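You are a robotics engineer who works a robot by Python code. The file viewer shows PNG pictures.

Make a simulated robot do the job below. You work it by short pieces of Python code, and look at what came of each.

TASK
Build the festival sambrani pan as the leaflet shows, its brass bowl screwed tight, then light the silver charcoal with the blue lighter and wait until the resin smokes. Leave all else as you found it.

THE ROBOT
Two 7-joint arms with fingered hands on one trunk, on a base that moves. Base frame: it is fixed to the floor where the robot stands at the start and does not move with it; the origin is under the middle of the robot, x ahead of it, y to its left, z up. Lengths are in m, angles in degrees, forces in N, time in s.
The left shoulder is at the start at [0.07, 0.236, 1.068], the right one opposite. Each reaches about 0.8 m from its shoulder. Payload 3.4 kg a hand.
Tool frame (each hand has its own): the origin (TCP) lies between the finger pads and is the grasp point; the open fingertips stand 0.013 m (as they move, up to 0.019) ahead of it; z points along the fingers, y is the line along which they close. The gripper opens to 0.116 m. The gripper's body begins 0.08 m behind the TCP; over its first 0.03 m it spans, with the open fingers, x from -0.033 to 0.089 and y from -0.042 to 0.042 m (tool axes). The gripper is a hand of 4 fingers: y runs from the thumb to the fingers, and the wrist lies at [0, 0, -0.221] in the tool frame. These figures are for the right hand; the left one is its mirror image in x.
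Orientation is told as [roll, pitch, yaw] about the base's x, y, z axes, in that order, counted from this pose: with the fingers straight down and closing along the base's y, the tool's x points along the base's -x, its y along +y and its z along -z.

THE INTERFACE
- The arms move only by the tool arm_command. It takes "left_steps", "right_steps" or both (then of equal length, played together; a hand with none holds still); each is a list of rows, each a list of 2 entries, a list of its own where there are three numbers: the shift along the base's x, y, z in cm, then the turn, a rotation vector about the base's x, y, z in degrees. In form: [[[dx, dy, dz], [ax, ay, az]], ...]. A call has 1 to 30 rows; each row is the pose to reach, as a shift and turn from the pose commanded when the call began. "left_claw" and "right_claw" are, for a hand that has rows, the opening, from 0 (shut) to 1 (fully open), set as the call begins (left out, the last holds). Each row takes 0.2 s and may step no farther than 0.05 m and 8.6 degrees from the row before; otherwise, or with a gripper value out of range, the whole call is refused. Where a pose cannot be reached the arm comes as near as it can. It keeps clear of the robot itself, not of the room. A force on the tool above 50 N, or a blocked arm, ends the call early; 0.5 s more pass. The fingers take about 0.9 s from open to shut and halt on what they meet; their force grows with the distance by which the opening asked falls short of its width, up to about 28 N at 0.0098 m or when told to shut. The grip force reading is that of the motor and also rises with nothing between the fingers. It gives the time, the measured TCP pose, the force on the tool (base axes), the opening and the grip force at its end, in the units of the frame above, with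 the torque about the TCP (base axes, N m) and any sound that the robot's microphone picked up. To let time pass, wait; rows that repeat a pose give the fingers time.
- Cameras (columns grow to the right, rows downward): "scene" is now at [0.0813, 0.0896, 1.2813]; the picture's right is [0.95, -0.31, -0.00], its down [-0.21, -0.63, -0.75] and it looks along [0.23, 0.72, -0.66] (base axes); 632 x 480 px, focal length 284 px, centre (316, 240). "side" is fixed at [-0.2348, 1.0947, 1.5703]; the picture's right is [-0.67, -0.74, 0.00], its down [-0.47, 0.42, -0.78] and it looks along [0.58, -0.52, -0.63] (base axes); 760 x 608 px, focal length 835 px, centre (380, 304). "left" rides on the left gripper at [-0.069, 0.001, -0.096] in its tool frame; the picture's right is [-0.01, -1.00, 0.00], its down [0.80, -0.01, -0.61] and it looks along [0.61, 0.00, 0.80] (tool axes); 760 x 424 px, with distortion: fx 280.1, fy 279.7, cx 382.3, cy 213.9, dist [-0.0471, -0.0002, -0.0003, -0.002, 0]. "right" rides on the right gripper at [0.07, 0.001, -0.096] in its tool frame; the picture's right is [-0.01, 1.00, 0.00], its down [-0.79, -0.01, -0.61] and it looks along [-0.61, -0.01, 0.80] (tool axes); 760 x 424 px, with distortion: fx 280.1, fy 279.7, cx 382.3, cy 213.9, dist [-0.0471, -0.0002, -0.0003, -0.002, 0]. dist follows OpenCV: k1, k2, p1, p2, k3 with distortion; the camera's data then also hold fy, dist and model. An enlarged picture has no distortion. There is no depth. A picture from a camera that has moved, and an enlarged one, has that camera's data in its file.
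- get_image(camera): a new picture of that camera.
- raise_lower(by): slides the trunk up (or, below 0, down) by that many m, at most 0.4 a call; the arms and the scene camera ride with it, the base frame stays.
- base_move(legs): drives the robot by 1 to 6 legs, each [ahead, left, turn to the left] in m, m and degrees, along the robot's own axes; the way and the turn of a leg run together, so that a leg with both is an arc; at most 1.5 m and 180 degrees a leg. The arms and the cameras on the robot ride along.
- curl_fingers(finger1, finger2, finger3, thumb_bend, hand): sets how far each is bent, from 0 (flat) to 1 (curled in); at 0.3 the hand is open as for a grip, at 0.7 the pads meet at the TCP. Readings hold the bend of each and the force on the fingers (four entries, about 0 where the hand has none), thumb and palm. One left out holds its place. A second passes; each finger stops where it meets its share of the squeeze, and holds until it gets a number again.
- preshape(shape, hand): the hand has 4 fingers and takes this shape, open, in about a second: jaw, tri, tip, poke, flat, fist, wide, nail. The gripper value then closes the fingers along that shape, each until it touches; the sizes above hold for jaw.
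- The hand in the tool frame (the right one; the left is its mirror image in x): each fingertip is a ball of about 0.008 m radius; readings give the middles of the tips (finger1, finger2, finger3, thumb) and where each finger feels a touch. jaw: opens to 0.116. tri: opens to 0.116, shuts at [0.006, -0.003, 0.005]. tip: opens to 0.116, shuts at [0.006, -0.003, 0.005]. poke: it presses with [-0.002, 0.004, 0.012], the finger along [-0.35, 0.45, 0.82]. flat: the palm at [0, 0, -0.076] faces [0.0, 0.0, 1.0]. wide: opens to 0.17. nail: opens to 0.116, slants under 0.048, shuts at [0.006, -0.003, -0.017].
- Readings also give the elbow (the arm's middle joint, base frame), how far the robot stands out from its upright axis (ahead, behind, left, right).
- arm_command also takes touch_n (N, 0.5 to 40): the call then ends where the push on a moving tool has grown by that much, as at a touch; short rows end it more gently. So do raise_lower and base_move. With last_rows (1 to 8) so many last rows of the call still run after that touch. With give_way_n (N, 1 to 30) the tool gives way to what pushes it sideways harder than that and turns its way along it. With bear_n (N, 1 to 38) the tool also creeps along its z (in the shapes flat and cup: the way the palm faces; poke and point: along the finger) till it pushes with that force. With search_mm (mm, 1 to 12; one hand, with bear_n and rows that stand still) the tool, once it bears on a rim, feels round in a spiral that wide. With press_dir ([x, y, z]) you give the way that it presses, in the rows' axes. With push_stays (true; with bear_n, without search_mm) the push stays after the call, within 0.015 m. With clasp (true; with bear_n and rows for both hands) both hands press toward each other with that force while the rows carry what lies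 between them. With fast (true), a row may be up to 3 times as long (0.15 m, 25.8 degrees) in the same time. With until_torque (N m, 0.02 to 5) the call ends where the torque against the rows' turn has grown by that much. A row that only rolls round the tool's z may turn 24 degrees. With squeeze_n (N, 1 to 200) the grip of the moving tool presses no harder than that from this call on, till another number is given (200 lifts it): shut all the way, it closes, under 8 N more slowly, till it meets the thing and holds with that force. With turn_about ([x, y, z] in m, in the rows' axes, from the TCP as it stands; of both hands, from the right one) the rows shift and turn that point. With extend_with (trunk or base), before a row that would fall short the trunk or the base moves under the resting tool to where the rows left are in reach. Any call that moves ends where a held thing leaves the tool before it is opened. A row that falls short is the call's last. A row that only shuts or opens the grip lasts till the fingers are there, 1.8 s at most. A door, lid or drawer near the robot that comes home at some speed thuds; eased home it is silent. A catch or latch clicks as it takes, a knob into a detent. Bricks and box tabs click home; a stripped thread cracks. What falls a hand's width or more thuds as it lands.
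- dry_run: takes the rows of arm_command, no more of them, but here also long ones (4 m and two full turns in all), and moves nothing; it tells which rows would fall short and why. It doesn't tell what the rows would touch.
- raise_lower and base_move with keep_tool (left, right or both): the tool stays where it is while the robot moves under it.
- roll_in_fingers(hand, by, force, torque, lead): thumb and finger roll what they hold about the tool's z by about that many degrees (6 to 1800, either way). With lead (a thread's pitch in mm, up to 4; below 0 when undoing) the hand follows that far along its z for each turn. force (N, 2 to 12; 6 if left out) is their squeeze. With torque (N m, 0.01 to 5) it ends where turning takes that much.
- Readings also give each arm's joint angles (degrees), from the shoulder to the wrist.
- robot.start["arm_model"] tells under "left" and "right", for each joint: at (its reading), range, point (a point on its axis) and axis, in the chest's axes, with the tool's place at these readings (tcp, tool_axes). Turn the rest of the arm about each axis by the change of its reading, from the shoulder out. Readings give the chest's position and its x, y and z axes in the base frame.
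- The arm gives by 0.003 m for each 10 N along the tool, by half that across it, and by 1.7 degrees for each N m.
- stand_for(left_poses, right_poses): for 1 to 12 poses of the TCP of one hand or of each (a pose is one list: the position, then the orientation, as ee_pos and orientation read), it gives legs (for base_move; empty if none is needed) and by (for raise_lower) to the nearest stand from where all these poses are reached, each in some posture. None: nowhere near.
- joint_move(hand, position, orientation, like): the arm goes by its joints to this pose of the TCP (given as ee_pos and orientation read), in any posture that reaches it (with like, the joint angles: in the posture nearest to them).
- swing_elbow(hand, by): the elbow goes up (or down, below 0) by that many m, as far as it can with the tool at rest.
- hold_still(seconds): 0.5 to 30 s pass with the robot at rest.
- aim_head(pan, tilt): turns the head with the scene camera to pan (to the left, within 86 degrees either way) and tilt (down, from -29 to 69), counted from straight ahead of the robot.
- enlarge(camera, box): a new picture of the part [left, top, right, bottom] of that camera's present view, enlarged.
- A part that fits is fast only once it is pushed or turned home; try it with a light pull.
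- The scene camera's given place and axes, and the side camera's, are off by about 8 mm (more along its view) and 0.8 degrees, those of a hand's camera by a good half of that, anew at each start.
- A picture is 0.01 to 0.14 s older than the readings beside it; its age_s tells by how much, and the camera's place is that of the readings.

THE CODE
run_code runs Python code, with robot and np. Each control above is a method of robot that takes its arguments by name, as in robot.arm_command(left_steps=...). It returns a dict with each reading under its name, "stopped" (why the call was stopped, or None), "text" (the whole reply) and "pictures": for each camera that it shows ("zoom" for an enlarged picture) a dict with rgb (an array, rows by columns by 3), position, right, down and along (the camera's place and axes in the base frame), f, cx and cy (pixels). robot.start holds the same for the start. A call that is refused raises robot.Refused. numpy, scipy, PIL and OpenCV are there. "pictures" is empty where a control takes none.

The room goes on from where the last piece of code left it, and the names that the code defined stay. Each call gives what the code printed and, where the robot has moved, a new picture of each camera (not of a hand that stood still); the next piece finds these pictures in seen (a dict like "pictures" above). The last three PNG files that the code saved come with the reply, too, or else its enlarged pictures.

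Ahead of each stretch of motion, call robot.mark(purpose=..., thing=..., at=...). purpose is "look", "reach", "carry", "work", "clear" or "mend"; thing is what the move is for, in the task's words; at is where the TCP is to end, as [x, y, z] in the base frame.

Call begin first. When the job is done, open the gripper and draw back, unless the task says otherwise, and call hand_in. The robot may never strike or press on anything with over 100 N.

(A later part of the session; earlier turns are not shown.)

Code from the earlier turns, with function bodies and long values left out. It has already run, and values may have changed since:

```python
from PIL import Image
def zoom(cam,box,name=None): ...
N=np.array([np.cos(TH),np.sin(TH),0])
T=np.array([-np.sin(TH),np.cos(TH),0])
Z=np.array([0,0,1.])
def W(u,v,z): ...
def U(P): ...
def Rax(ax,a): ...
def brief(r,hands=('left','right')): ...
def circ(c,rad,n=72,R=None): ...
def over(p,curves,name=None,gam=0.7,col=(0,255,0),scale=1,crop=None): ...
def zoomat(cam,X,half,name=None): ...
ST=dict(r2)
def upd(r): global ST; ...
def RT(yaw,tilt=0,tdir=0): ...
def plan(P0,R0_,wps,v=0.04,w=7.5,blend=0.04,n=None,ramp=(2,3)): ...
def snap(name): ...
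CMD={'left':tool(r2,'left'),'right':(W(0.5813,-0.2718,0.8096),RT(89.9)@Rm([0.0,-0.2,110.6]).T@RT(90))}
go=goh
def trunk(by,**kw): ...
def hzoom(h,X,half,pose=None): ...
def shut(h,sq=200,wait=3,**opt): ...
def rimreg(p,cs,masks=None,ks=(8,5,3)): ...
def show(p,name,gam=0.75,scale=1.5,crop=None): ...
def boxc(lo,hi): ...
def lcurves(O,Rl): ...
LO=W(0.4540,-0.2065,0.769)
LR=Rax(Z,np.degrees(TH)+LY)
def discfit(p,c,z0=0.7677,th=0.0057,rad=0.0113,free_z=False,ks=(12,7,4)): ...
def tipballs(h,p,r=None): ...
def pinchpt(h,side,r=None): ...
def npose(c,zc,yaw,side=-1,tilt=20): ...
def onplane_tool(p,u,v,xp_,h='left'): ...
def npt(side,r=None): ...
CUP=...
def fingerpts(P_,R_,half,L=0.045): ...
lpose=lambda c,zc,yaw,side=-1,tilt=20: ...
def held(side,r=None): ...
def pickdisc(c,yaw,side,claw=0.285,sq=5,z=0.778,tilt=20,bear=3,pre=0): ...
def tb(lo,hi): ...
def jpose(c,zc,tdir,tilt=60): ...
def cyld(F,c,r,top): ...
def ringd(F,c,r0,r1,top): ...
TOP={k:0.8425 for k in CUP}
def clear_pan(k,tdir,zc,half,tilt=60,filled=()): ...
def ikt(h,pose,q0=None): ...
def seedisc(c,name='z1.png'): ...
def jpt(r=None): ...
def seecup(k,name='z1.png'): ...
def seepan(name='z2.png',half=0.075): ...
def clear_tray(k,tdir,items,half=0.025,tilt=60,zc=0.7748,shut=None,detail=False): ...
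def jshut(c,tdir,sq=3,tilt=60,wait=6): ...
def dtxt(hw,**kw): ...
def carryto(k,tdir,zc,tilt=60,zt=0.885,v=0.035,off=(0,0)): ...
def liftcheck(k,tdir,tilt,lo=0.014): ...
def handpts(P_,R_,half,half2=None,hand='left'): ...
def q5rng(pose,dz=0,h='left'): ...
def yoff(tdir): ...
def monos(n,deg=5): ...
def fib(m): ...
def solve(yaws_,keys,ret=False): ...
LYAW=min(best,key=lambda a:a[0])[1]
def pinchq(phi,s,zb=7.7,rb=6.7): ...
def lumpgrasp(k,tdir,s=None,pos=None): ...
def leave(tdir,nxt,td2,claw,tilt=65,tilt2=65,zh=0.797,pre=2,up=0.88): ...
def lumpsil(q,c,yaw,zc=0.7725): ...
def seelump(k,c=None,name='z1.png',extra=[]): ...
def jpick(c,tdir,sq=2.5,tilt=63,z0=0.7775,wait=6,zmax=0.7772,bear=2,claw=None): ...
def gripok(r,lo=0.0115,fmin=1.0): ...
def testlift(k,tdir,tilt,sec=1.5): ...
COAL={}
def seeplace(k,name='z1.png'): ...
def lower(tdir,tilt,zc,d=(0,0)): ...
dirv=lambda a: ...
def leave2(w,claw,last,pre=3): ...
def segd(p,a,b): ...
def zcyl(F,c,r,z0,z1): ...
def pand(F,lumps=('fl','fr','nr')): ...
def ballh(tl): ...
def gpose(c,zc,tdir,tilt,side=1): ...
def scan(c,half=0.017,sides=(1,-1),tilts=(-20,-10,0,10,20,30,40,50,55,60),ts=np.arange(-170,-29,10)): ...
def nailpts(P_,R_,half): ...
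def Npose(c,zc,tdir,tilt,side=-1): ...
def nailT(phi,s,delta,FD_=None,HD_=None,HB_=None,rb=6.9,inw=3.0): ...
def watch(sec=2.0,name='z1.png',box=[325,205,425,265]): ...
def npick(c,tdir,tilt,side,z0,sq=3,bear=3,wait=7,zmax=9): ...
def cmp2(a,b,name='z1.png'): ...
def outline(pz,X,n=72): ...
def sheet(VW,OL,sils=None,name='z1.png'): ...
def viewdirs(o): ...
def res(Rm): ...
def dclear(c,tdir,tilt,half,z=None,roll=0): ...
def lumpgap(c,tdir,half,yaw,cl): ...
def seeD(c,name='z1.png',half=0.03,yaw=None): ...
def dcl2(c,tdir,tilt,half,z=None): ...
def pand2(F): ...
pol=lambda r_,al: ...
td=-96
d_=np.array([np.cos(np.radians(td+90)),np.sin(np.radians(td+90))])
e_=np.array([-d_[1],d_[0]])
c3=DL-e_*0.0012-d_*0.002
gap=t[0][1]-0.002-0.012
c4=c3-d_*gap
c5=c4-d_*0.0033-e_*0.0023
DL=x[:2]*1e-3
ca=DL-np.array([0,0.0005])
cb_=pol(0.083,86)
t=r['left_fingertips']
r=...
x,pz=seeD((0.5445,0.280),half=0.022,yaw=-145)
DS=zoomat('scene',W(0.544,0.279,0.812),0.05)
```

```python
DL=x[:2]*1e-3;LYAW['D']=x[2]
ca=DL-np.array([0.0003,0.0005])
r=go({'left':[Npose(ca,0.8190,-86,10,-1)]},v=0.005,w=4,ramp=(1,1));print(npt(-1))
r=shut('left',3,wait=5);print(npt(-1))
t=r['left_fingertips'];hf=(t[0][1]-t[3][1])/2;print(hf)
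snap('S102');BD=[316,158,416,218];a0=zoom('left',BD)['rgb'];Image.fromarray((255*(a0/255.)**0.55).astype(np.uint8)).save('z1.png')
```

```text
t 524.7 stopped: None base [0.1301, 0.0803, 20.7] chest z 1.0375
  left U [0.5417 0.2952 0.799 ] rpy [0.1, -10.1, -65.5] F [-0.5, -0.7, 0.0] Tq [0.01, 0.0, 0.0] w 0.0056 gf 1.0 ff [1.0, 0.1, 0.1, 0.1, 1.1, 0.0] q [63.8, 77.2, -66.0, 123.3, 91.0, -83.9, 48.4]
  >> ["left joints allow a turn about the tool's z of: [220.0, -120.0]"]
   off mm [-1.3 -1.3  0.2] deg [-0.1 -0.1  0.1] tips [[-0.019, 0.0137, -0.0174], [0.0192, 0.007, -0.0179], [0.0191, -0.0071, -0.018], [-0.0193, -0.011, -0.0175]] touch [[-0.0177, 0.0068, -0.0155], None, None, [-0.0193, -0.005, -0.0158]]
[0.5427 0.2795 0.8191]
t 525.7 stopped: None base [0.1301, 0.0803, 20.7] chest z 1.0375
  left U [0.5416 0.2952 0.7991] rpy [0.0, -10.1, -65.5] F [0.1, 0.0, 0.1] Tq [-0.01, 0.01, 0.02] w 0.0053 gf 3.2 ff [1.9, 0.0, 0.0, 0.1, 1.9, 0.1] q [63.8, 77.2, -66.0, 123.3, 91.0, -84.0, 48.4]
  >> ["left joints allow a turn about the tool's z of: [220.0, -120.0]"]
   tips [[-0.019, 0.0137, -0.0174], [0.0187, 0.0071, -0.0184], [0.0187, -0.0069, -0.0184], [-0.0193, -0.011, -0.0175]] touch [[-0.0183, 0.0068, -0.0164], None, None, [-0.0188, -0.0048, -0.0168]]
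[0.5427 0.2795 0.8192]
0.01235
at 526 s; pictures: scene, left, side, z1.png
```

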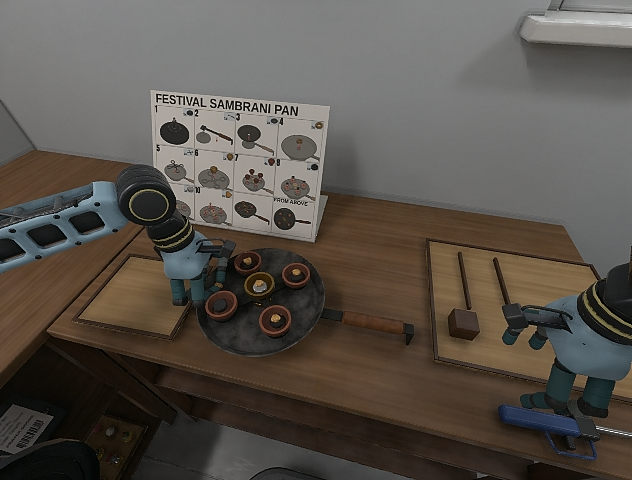

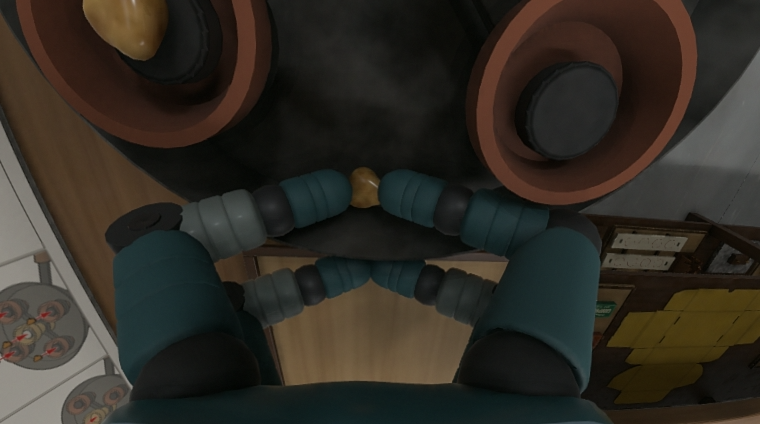

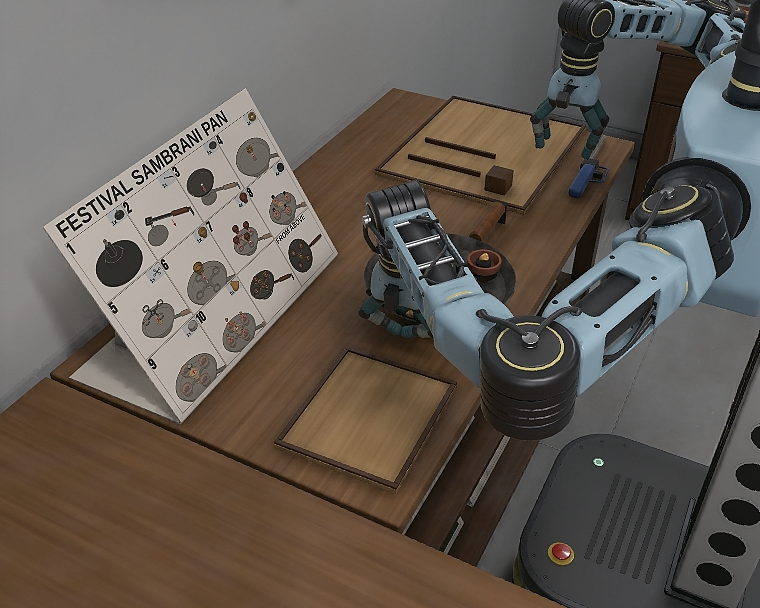

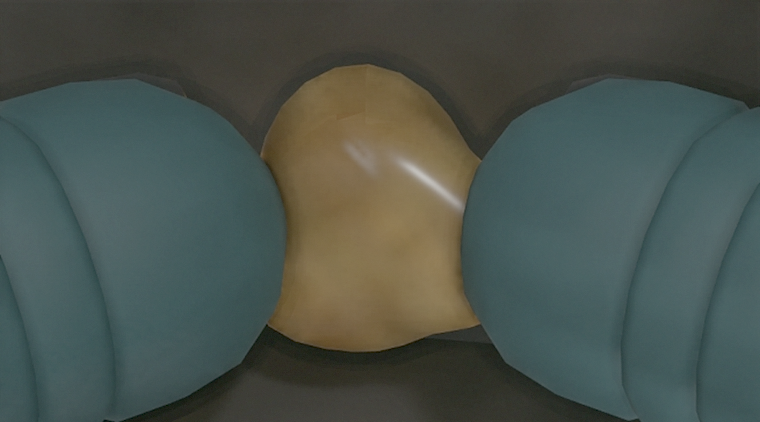

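```python
THING='resin lump onto the near-left charcoal'
robot.mark(purpose='carry',thing=THING,at=[float(a) for a in Npose(COAL['nl'],0.85,-95,10,-1)[0]])
r=go({'left':[Npose(ca,0.8265,-88,10,-1)]},v=0.004,w=2,ramp=(1.5,1));print(npt(-1))
a1=zoom('left',BD)['rgb'];cmp2(a0,a1,'z2.png');r=watch(1.0,box=BD)
```

```text
t 526.7 stopped: None base [0.1301, 0.0803, 20.7] chest z 1.0375
  left U [0.5419 0.2947 0.8054] rpy [-0.1, -10.1, -67.4] F [-0.5, -0.6, 0.2] Tq [0.0, 0.0, 0.04] w 0.0053 gf 3.2 ff [1.9, 0.0, 0.0, 0.0, 1.8, 0.0] q [64.5, 76.8, -65.4, 122.8, 92.0, -85.4, 46.6]
  >> ["left joints allow a turn about the tool's z of: [210.0, -120.0]"]
   off mm [-1.6 -1.7 -0.9] deg [-0.1  0.1  0.1] tips [[-0.019, 0.0137, -0.0174], [0.0187, 0.0071, -0.0184], [0.0187, -0.0069, -0.0184], [-0.0193, -0.011, -0.0175]] touch [[-0.0177, 0.007, -0.0154], None, None, [-0.0187, -0.005, -0.0163]]
[0.5425 0.279  0.8255]
after 1.0 s: gf 3.0 ff [1.8, 0.0, 0.0, 0.0, 1.8, 0.0] [[-0.019, 0.0137, -0.0174], [0.0187, 0.0071, -0.0184], [0.0187, -0.0069, -0.0184], [-0.0193, -0.011, -0.0175]] [[-0.0182, 0.0071, -0.0158], None, None, [-0.0189, -0.0046, -0.0156]]
at 528 s; pictures: scene, left, side, z2.png, z1.png
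```

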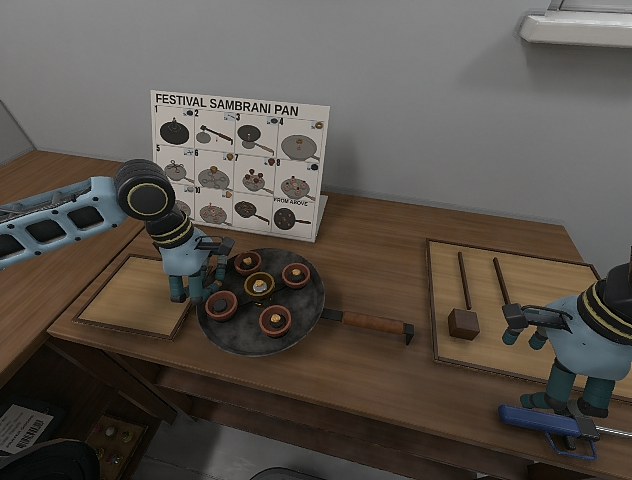

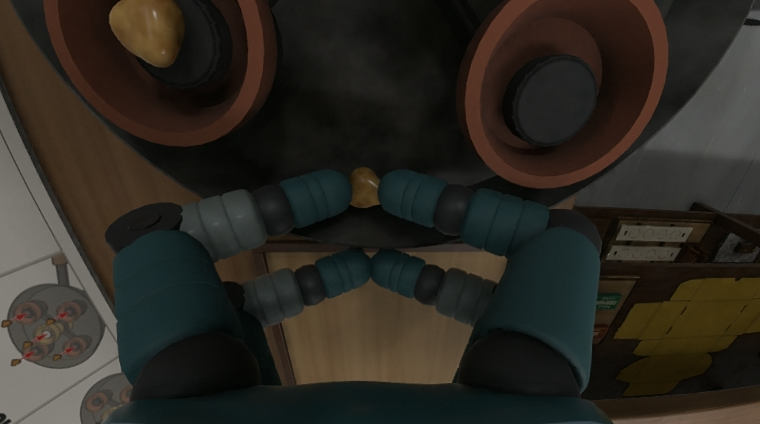

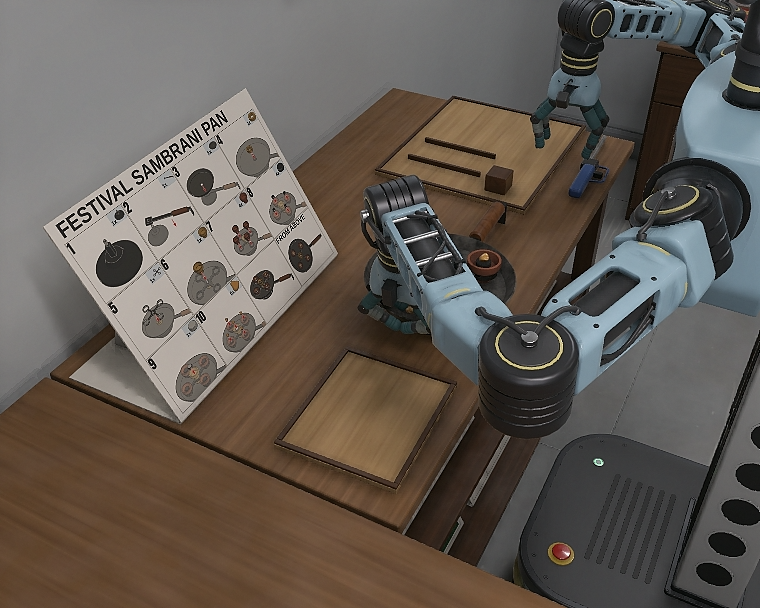

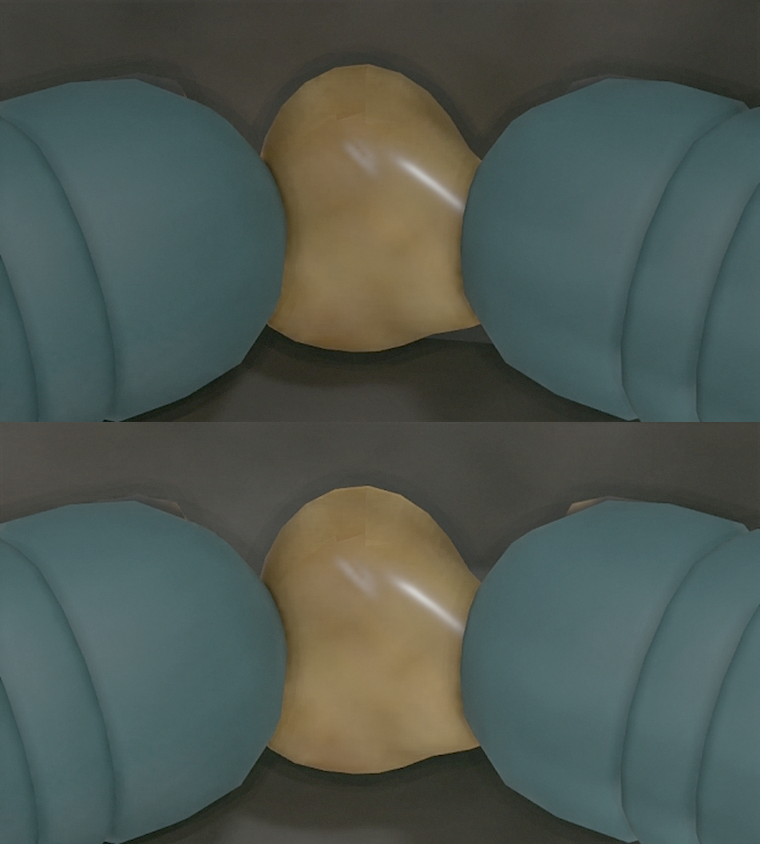

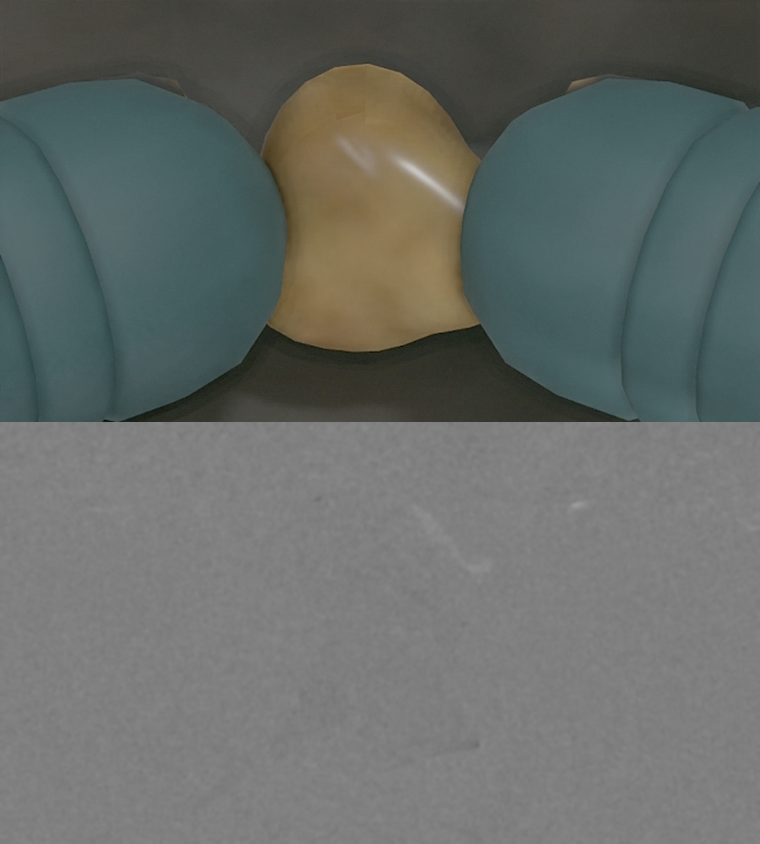

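```python
snap('S103')
cn=np.array(COAL['nl'])-np.array([0.0005,0.0])
w=[Npose(ca+np.array([0,0.001]),0.862,-90,10,-1),Npose(cn,0.864,-92,10,-1),Npose(cn,0.858,-92,10,-1)]
P_,R_=plan(*CMD['left'],w,blend=0.012,v=0.004);print([int(min(pand2(nailpts(p,R,0.0125)))) for p,R in zip(P_,R_)])
n,t=dtxt({'left':w},blend=0.012,v=0.009,ramp=(2,3));print(n,t)
if t.startswith('every'):
    r=go({'left':w},blend=0.012,v=0.009,ramp=(2,3));print(npt(-1))
    k='nl';pz=hzoom('left',W(*COAL[k],TOP[k]),0.03);z0=TOP[k]-0.0113;pp=npt(-1)
    over(pz,[circ(W(*CUP[k],TOP[k]),0.0213),circ(W(*CUP[k],TOP[k]),0.0249),circ(W(*COAL[k],z0+0.0068),0.0104),circ(W(*COAL[k],z0+0.001),0.0114),W(*COAL[k],0.858-0.004)[None]],'z1.png',gam=0.55,scale=1.5)
    ps=seepan()
```

```text
[4, 5, 6, 8, 10, 12, 15, 19, 20, 19, 17, 14, 12, 11, 11, 10, 10, 10, 11, 11, 11, 11, 11, 8, 6, 5]
13 every row is in reach
t 530.7 stopped: None base [0.1301, 0.0803, 20.7] chest z 1.0375
  left U [0.496  0.2615 0.8375] rpy [0.1, -9.9, -71.4] F [-0.5, -0.2, 0.8] Tq [-0.01, 0.0, -0.01] w 0.0056 gf 3.1 ff [1.8, 0.1, 0.1, 0.0, 1.9, 0.1] q [66.5, 78.6, -61.7, 134.6, 96.2, -88.8, 53.1]
  >> ["left joints allow a turn about the tool's z of: [220.0, -120.0]"]
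   off mm [ 0.3 -1.7 -0.3] deg [ 0.1 -0.1  0.2] tips [[-0.019, 0.0137, -0.0174], [0.0187, 0.0071, -0.0184], [0.0187, -0.0069, -0.0184], [-0.0193, -0.011, -0.0175]] touch [[-0.0182, 0.0066, -0.016], None, None, [-0.0198, -0.0036, -0.0161]]
[0.4955 0.2457 0.8575]
at 531 s; pictures: scene, left, side, z1.png, z2.png
```

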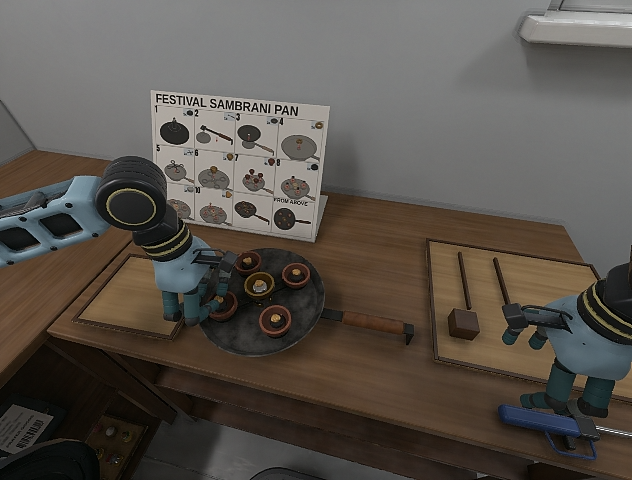

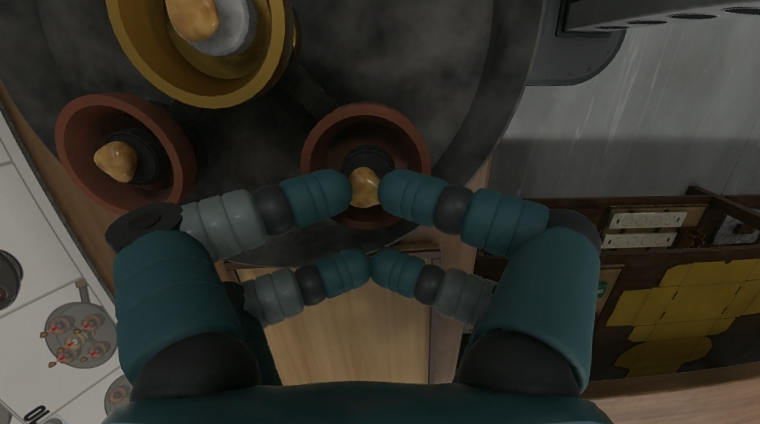

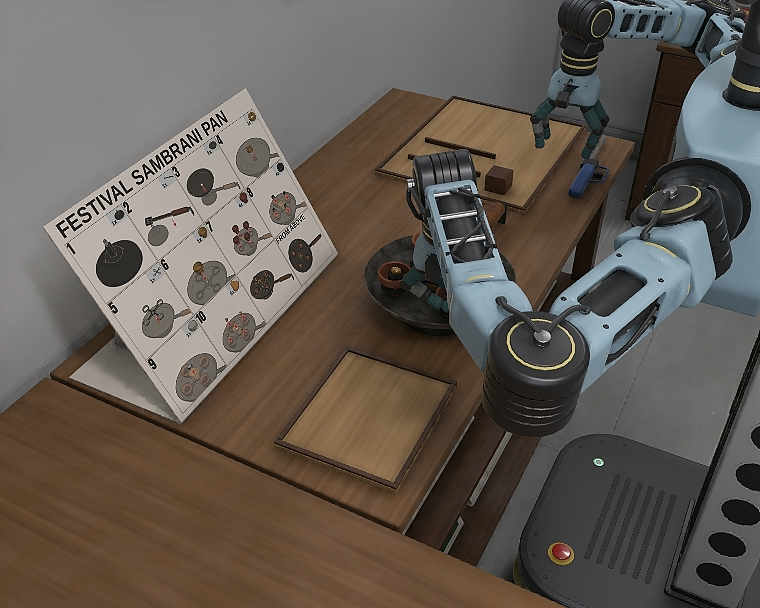

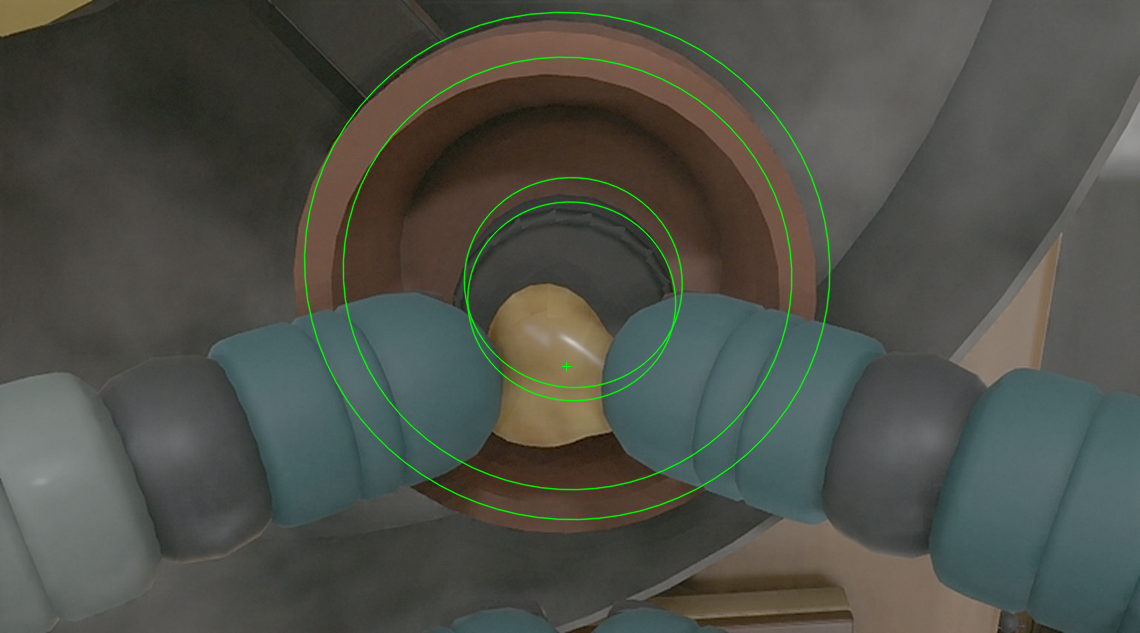

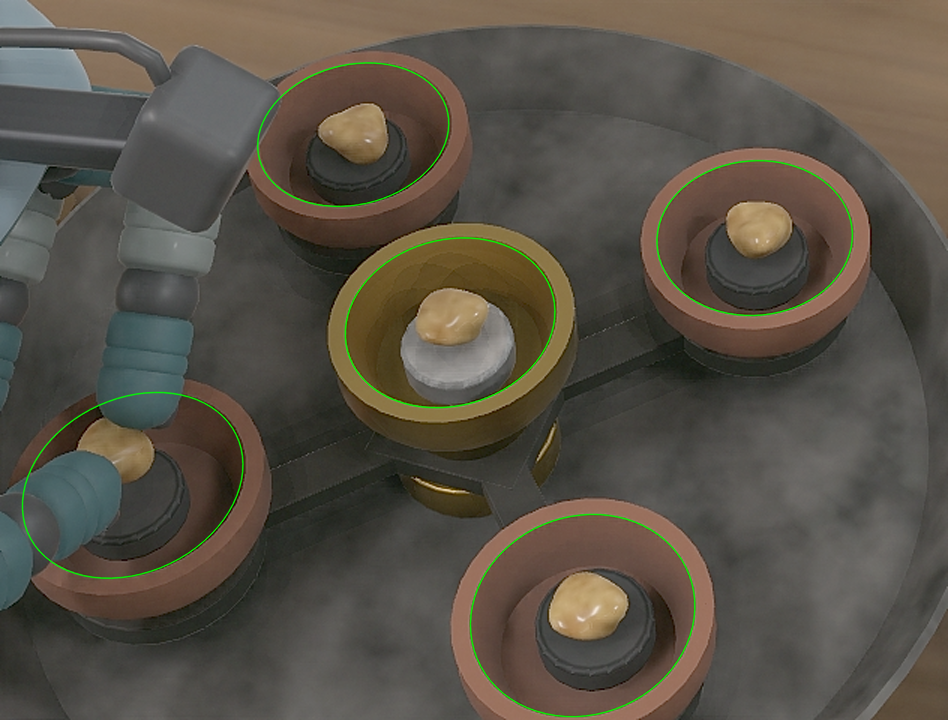

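```python
snap('S104')
cn=cn+np.array([-0.0004,0.0012])
r=go({'left':[Npose(cn,0.8497,-92,10,-1)]},v=0.003,ramp=(1,1.5));print(npt(-1))
pz=hzoom('left',W(*COAL['nl'],TOP['nl']),0.022);over(pz,[W(*COAL['nl'],0.845)[None]],'z1.png',gam=0.55,scale=1.5)
pl_=zoomat('scene',LO+LR@np.array([0.1,0,0]),0.11);over(pl_,lcurves(LO,LR),'z2.png',gam=0.6,scale=1.5)
print(U(LO),np.round([U(a) for a in LR.T],3))
```

```text
t 531.7 stopped: None base [0.1301, 0.0803, 20.7] chest z 1.0375
  left U [0.494  0.2635 0.8304] rpy [0.1, -10.0, -71.4] F [0.7, -0.3, 0.0] Tq [0.03, -0.01, -0.01] w 0.0056 gf 2.6 ff [1.9, 0.0, 0.0, 0.0, 1.9, 0.1] q [65.4, 79.2, -62.4, 134.7, 95.2, -87.5, 52.5]
  >> ["left joints allow a turn about the tool's z of: [220.0, -120.0]"]
   off mm [-1.3 -0.9  0.9] deg [-0.  -0.1  0.2] tips [[-0.019, 0.0137, -0.0174], [0.0187, 0.0071, -0.0184], [0.0187, -0.0069, -0.0184], [-0.0193, -0.011, -0.0175]] touch [[-0.0181, 0.0076, -0.0155], None, None, [-0.0189, -0.0045, -0.0158]]
[0.4935 0.2478 0.8504]
[ 0.454  -0.2065  0.769 ] [[ 0.042 -0.999  0.   ]
 [ 0.999  0.042  0.   ]
 [ 0.     0.     1.   ]]
at 532 s; pictures: scene, left, side, z1.png, z2.png
```

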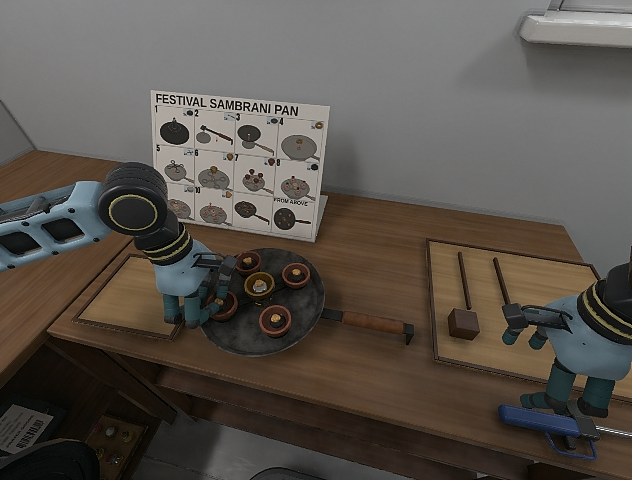

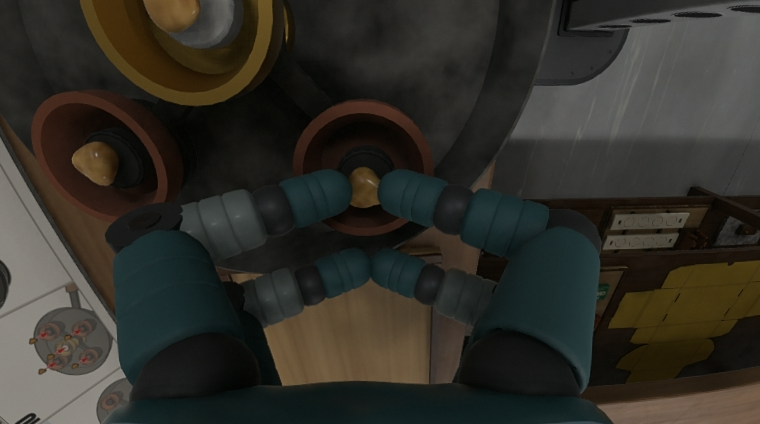

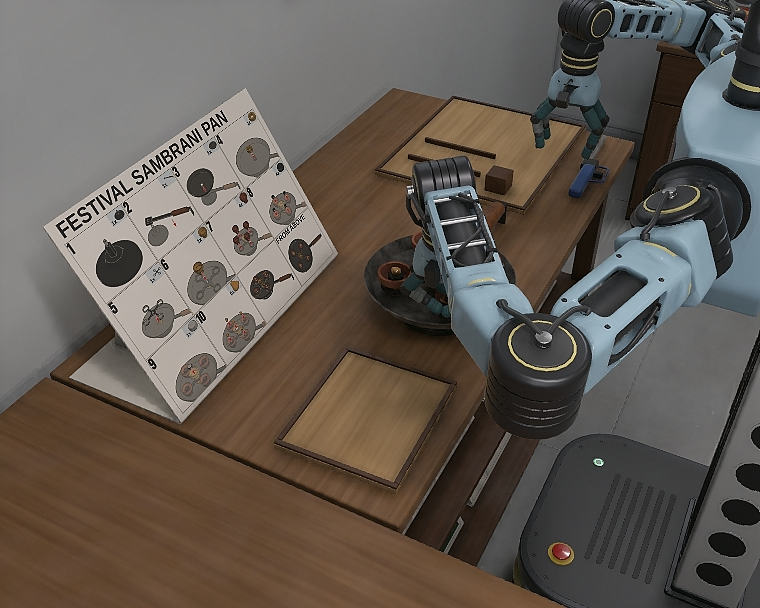

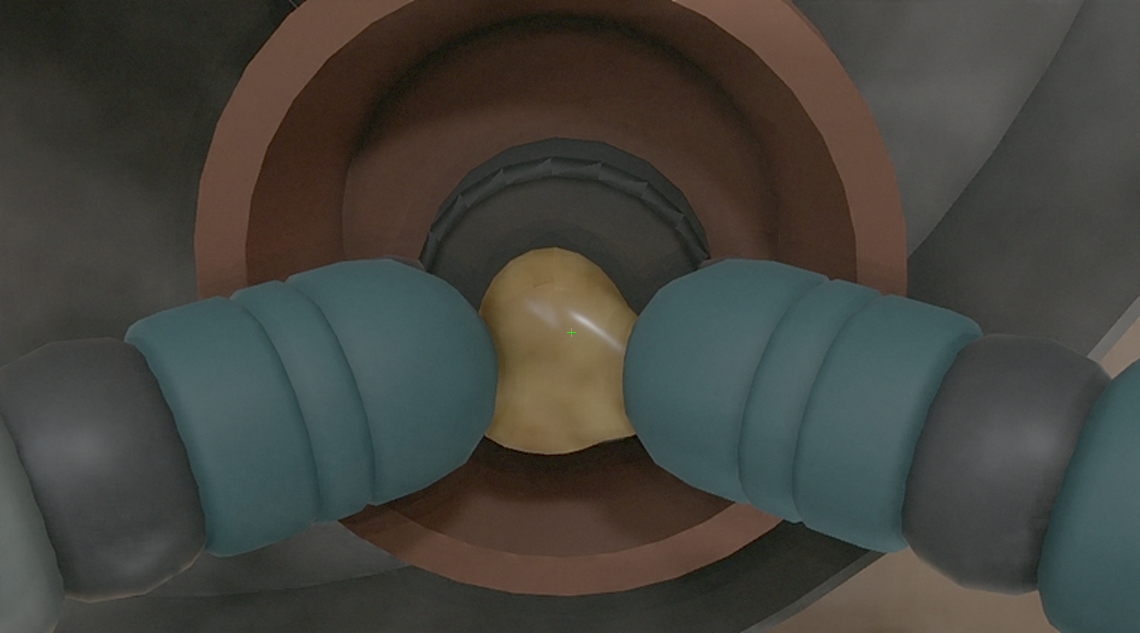

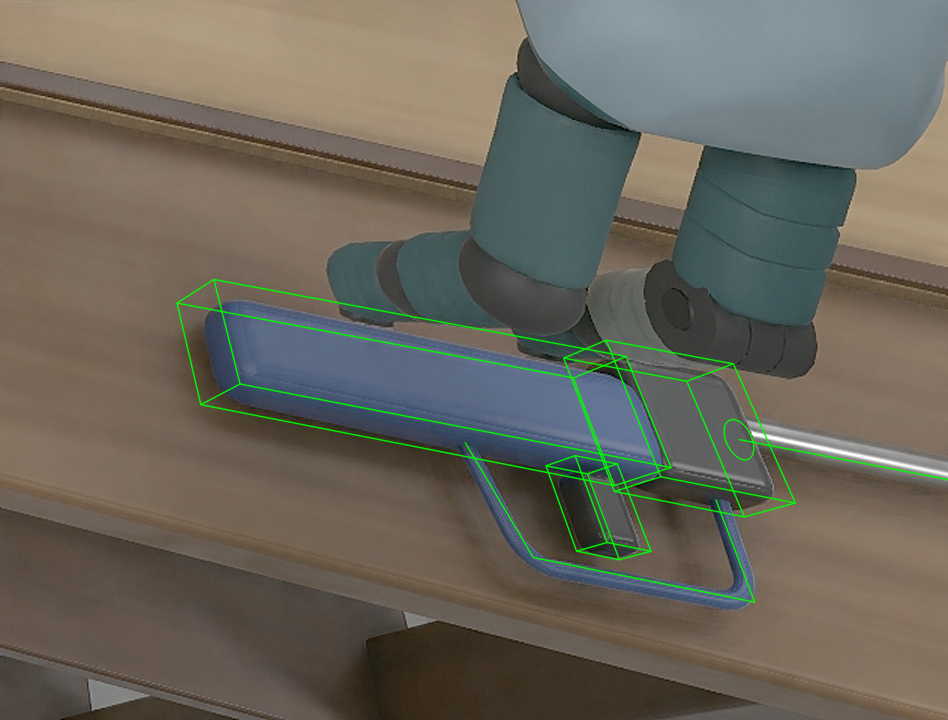

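```python
snap('S105')
r=go({'left':[Npose(cn,0.8480,-92,10,-1)]},v=0.003,ramp=(1,1),show=False);print(npt(-1),r['left_ft_force'],r['left_finger forces'])
robot.mark(purpose='clear',thing='resin lump on the near-left charcoal',at=[float(a) for a in CMD['left'][0]+0.09*Z])
r=upd(robot.arm_command(left_steps=[[[0,0,0],[0,0,0]]]*1,left_claw=0.15));brief(r,['left']);print(r['left_fingertips'],r.get('left_touch'))
t=r['left_fingertips']
if t[0][1]-t[3][1]>0.029:
    r=trunk(0.09,keep_tool='right')
snap('S106');ps=seepan()
```

```text
[0.4937 0.2468 0.8481] [0.1, 0.8, 2.4] [3.6, 0.1, 0.0, 0.1, 3.0, 0.0]
t 533.6 stopped: None base [0.1301, 0.0803, 20.7] chest z 1.0376
  left U [0.4947 0.2624 0.828 ] rpy [0.1, -10.0, -71.4] F [1.4, 0.7, 3.7] Tq [-0.03, -0.01, 0.01] w 0.0164 gf 0.0 ff [4.2, 0.0, 0.0, 0.0, 5.1, 0.1] q [65.2, 79.2, -62.5, 134.7, 95.0, -87.3, 52.5]
  >> ["left joints allow a turn about the tool's z of: [220.0, -120.0]"]
[[-0.0191, 0.017, -0.0187], [0.0183, 0.0132, -0.0185], [0.0191, -0.0134, -0.0182], [-0.019, -0.015, -0.0185]] [[-0.0153, 0.0199, -0.0132], None, None, [-0.0159, -0.0199, -0.0127]]
t 535.9 stopped: None base [0.1301, 0.0803, 20.7] chest z 1.127
  left U [0.4949 0.2637 0.9162] rpy [0.1, -10.0, -71.4] F [0.7, 0.3, 0.2] Tq [0.01, 0.0, -0.01] w 0.0181 gf 0.1 ff [0.0, 0.1, 0.0, 0.0, 0.0, 0.0] q [67.7, 79.5, -65.0, 134.8, 95.2, -86.9, 52.4]
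  right U [ 0.4843 -0.2167  0.8635] rpy [0.2, 0.0, -67.0] F [0.2, 0.1, 0.2] Tq [0.0, -0.01, 0.02] w 0.0667 gf 0.0 ff [0.0, 0.0, 0.0, 0.1, 0.0, 0.0] q [53.5, 75.3, -61.6, 137.4, 78.6, -91.4, 57.2]
left off [-0.4 -0.7 -1.6]
right off [-0.7 -1.7 -1.5]
at 536 s; pictures: scene, left, side, z2.png
```

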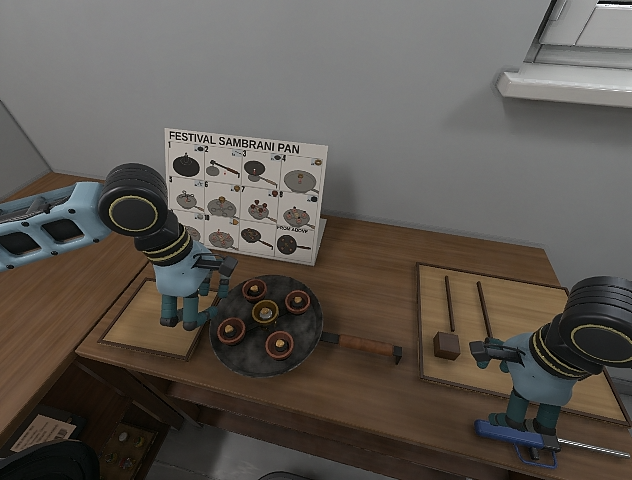

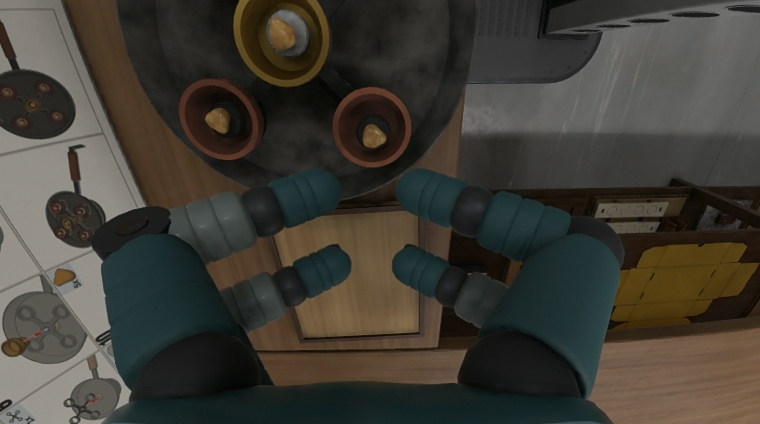

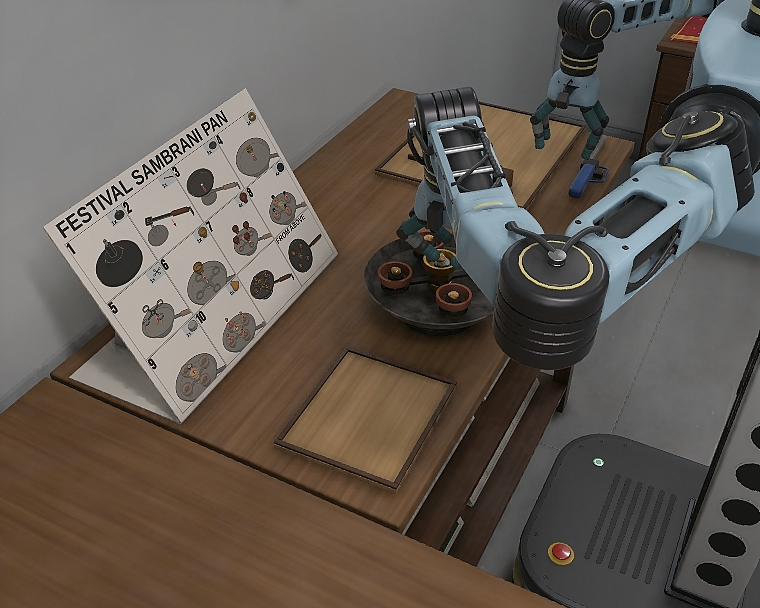

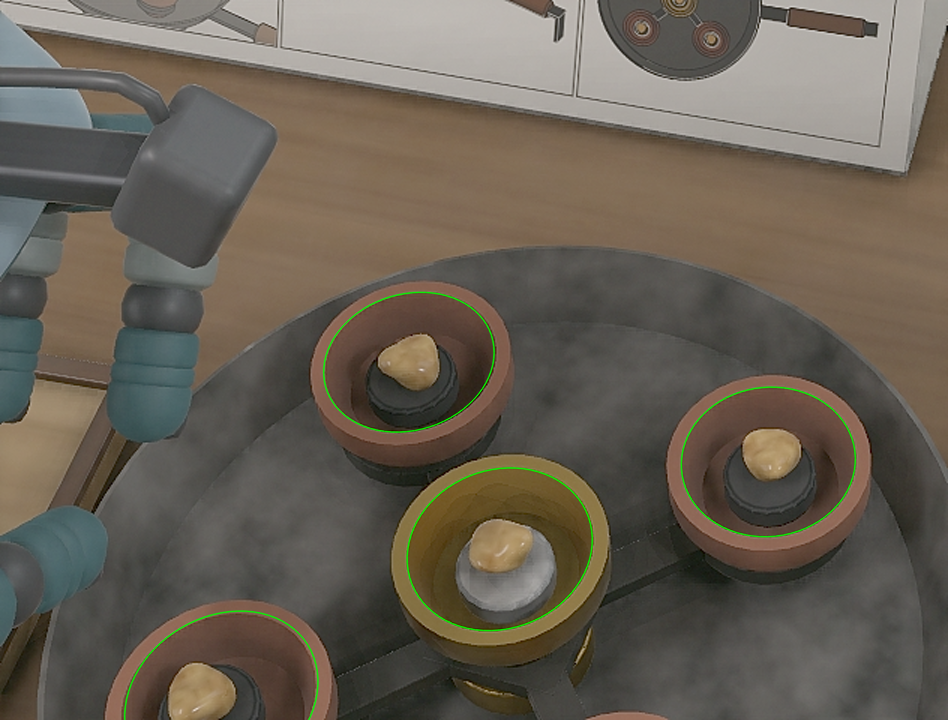

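```python
snap('S107');ps=seepan('z1.png',half=0.1)
p_=zoom('scene',[160,120,340,270]);Image.fromarray(p_['rgb']).resize((1264,960),Image.BICUBIC).save('z2.png')
a=zoomat('side',LO+LR@np.array([0.07,-0.01,0]),0.06)['rgb'];b=hzoom('right',LO+LR@np.array([0.08,-0.01,0]),0.05)['rgb']
G=lambda im:(255*(im/255.)**0.6).astype(np.uint8)
Image.fromarray(np.vstack([G(a),G(b)])).save('z3.png')
```

```text
at 536 s; pictures: z1.png, z2.png, z3.png
```

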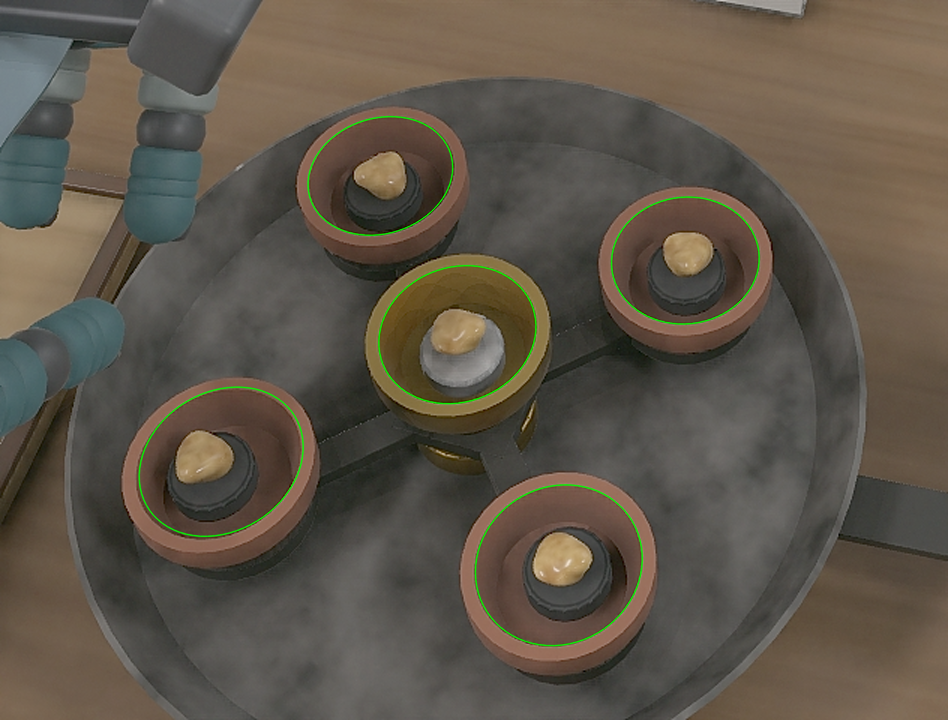

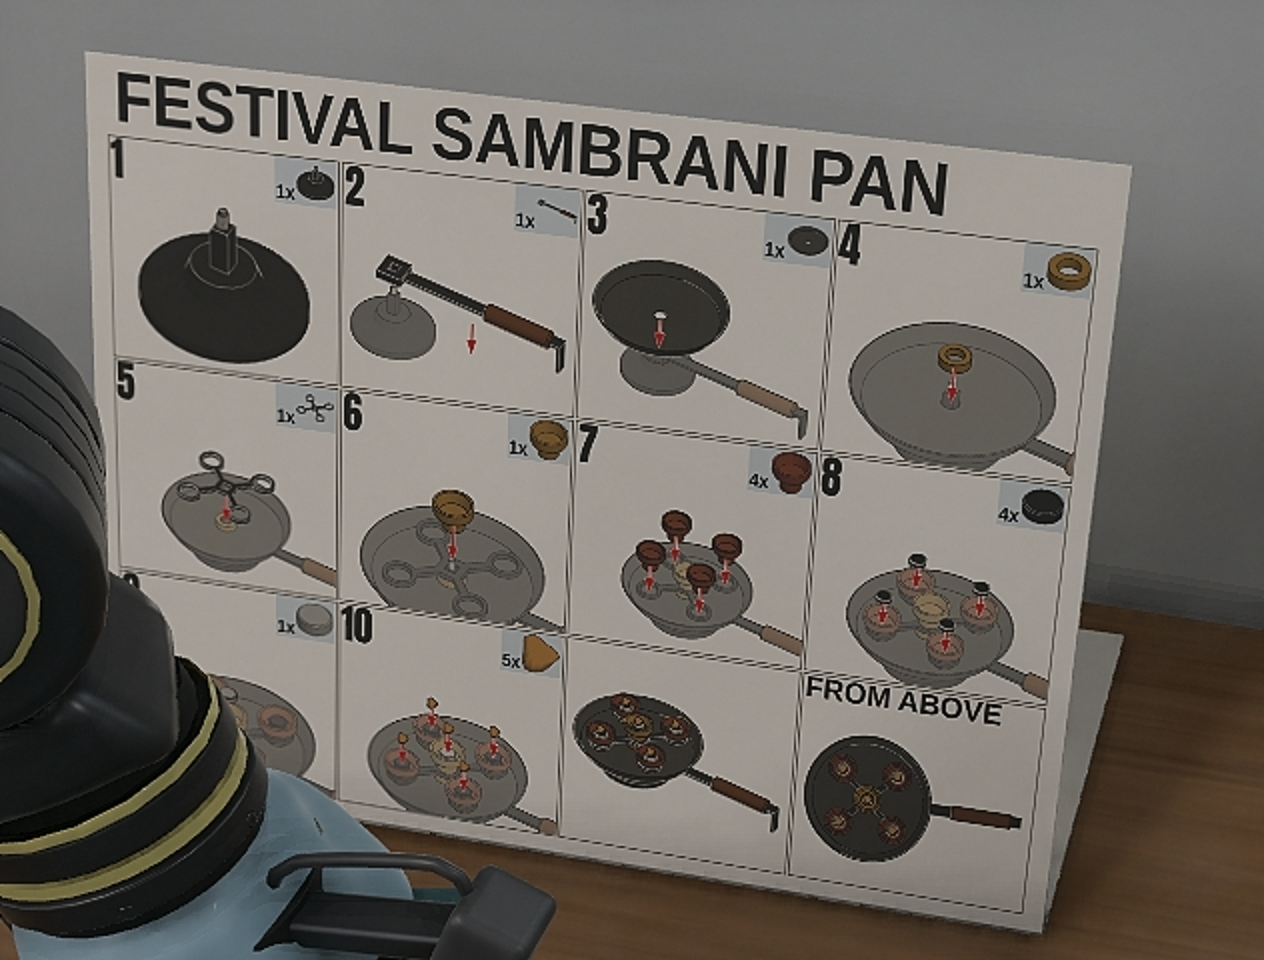

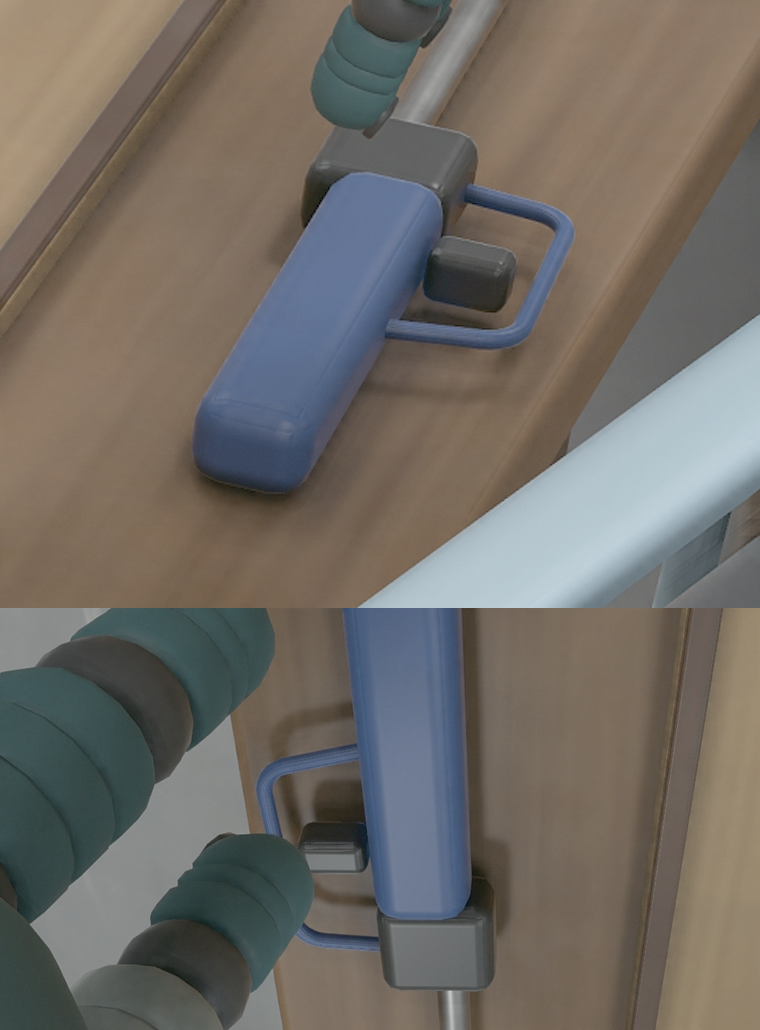

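```python
RG=RT(-87.6);PG=W(0.4552,-0.2355,0.775)
GO_,GR_=RG.T@(LO-PG),RG.T@LR    # lighter in the right tool frame
print(np.round(GO_,4),np.round(GR_,3))
def luse(tip,roll,yaw=-90,lean=0):
    Rl=Rax(T,-lean)@Rax(N,roll)@Rax(Z,yaw+87.6)@LR
    return W(*tip)-Rl@np.array([0.2425,0.001,0]),Rl
def rpose(O,Rl):
    R=Rl@GR_.T;return O-R@GO_,R
def lpose(O,Rl,back=0,ft=(0.1055,-0.0233),fb=(-0.0125,-0.003),depth=0.0):
    A=O+Rl@np.array([*ft,depth-back]);B=O+Rl@np.array([*fb,depth-back]);y=(B-A)/np.linalg.norm(B-A);z=Rl[:,2];R=np.c_[np.cross(y,z),y,z]
    return (A+B)/2-R@np.array([0.019,0,0.0045]),R
print(ST['left_joint_angles'] if 'left_joint_angles' in ST else [k for k in ST])
for roll,lean in ((90,0),(75,0),(75,10),(60,0),(60,10)):
    O,Rl=luse((0.53,0.195,0.89),roll,lean=lean);pr_=rpose(O,Rl);pl_=lpose(O,Rl);pb_=lpose(O,Rl,0.07)
    print(roll,lean,'a',np.round(U(Rl[:,0]),2),'R',np.round(U(pr_[0]),3),'L',np.round(U(pl_[0]),3))
    print('   R',dtxt({'right':[(W(0.5,-0.1,1.0),Rax(N,roll*0.4)@RG),pr_]},v=0.045,w=8))
    print('   L',dtxt({'left':[pb_,pl_]},v=0.045,w=8))
```

```text
[0.029 0.    0.006] [[-1.  0.  0.]
 [-0.  1.  0.]
 [ 0.  0. -1.]]
(h, P, R, q0, wq=0.002)
['stopped', 'text', 'time_s', 'left_ee_pos', 'left_orientation', 'left_ft_force', 'left_torque', 'left_gripper_width', 'left_gripper_force', 'left_shape', 'left_bend', 'left_finger forces', 'left_fingertips', 'left_joint angles', 'left_elbow', 'right_ee_pos', 'right_orientation', 'right_ft_force', 'right_torque', 'right_gripper_width', 'right_gripper_force', 'right_shape', 'right_bend', 'right_finger forces', 'right_fingertips', 'right_joint angles', 'right_elbow', 'trunk travel left (down, up)', 'robot x, y, heading', 'stands out', 'chest position', 'chest axes', 'head pan, tilt', 'pictures']
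90 0 a [ 0. -0. -1.] R [0.529 0.189 1.103] L [0.497 0.2   1.089]
   R (14, 'every row is in reach')
   L (18, 'every row is in reach')
75 0 a [ 0.   -0.26 -0.97] R [0.529 0.244 1.098] L [0.497 0.251 1.081]
   R (14, 'right hand would fall short: row 14 (row 14: the arm would meet the other arm; short by 0.003 m and 0.0 degrees; the last pose is in reach with the trunk moved by -0.05 m; with extend_with the robot looks for a place from which th')
   L (19, 'every row is in reach')
75 10 a [ 0.17 -0.26 -0.95] R [0.493 0.244 1.094] L [0.464 0.251 1.073]
   R (14, 'every row is in reach')
   L (19, 'every row is in reach')
60 0 a [ 0.   -0.5  -0.87] R [0.529 0.297 1.078] L [0.497 0.299 1.06 ]
   R (15, 'right hand would fall short: row 13, 14, 15 (row 13: the arm would meet the other arm; short by 0.02 m and 2.0 degrees; the last pose is in reach with the trunk moved by 0.05 m; with extend_with the robot looks for a place from wh')
   L (20, 'every row is in reach')
60 10 a [ 0.15 -0.5  -0.85] R [0.496 0.297 1.075] L [0.468 0.299 1.052]
   R (15, 'right hand would fall short: row 14, 15 (row 14: the arm would meet the other arm; short by 0.026 m and 2.0 degrees; the last pose is in reach with the trunk moved by 0.05 m; with extend_with the robot looks for a place from which')
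   L (21, 'every row is in reach')
at 536 s; pictures: scene, side
```

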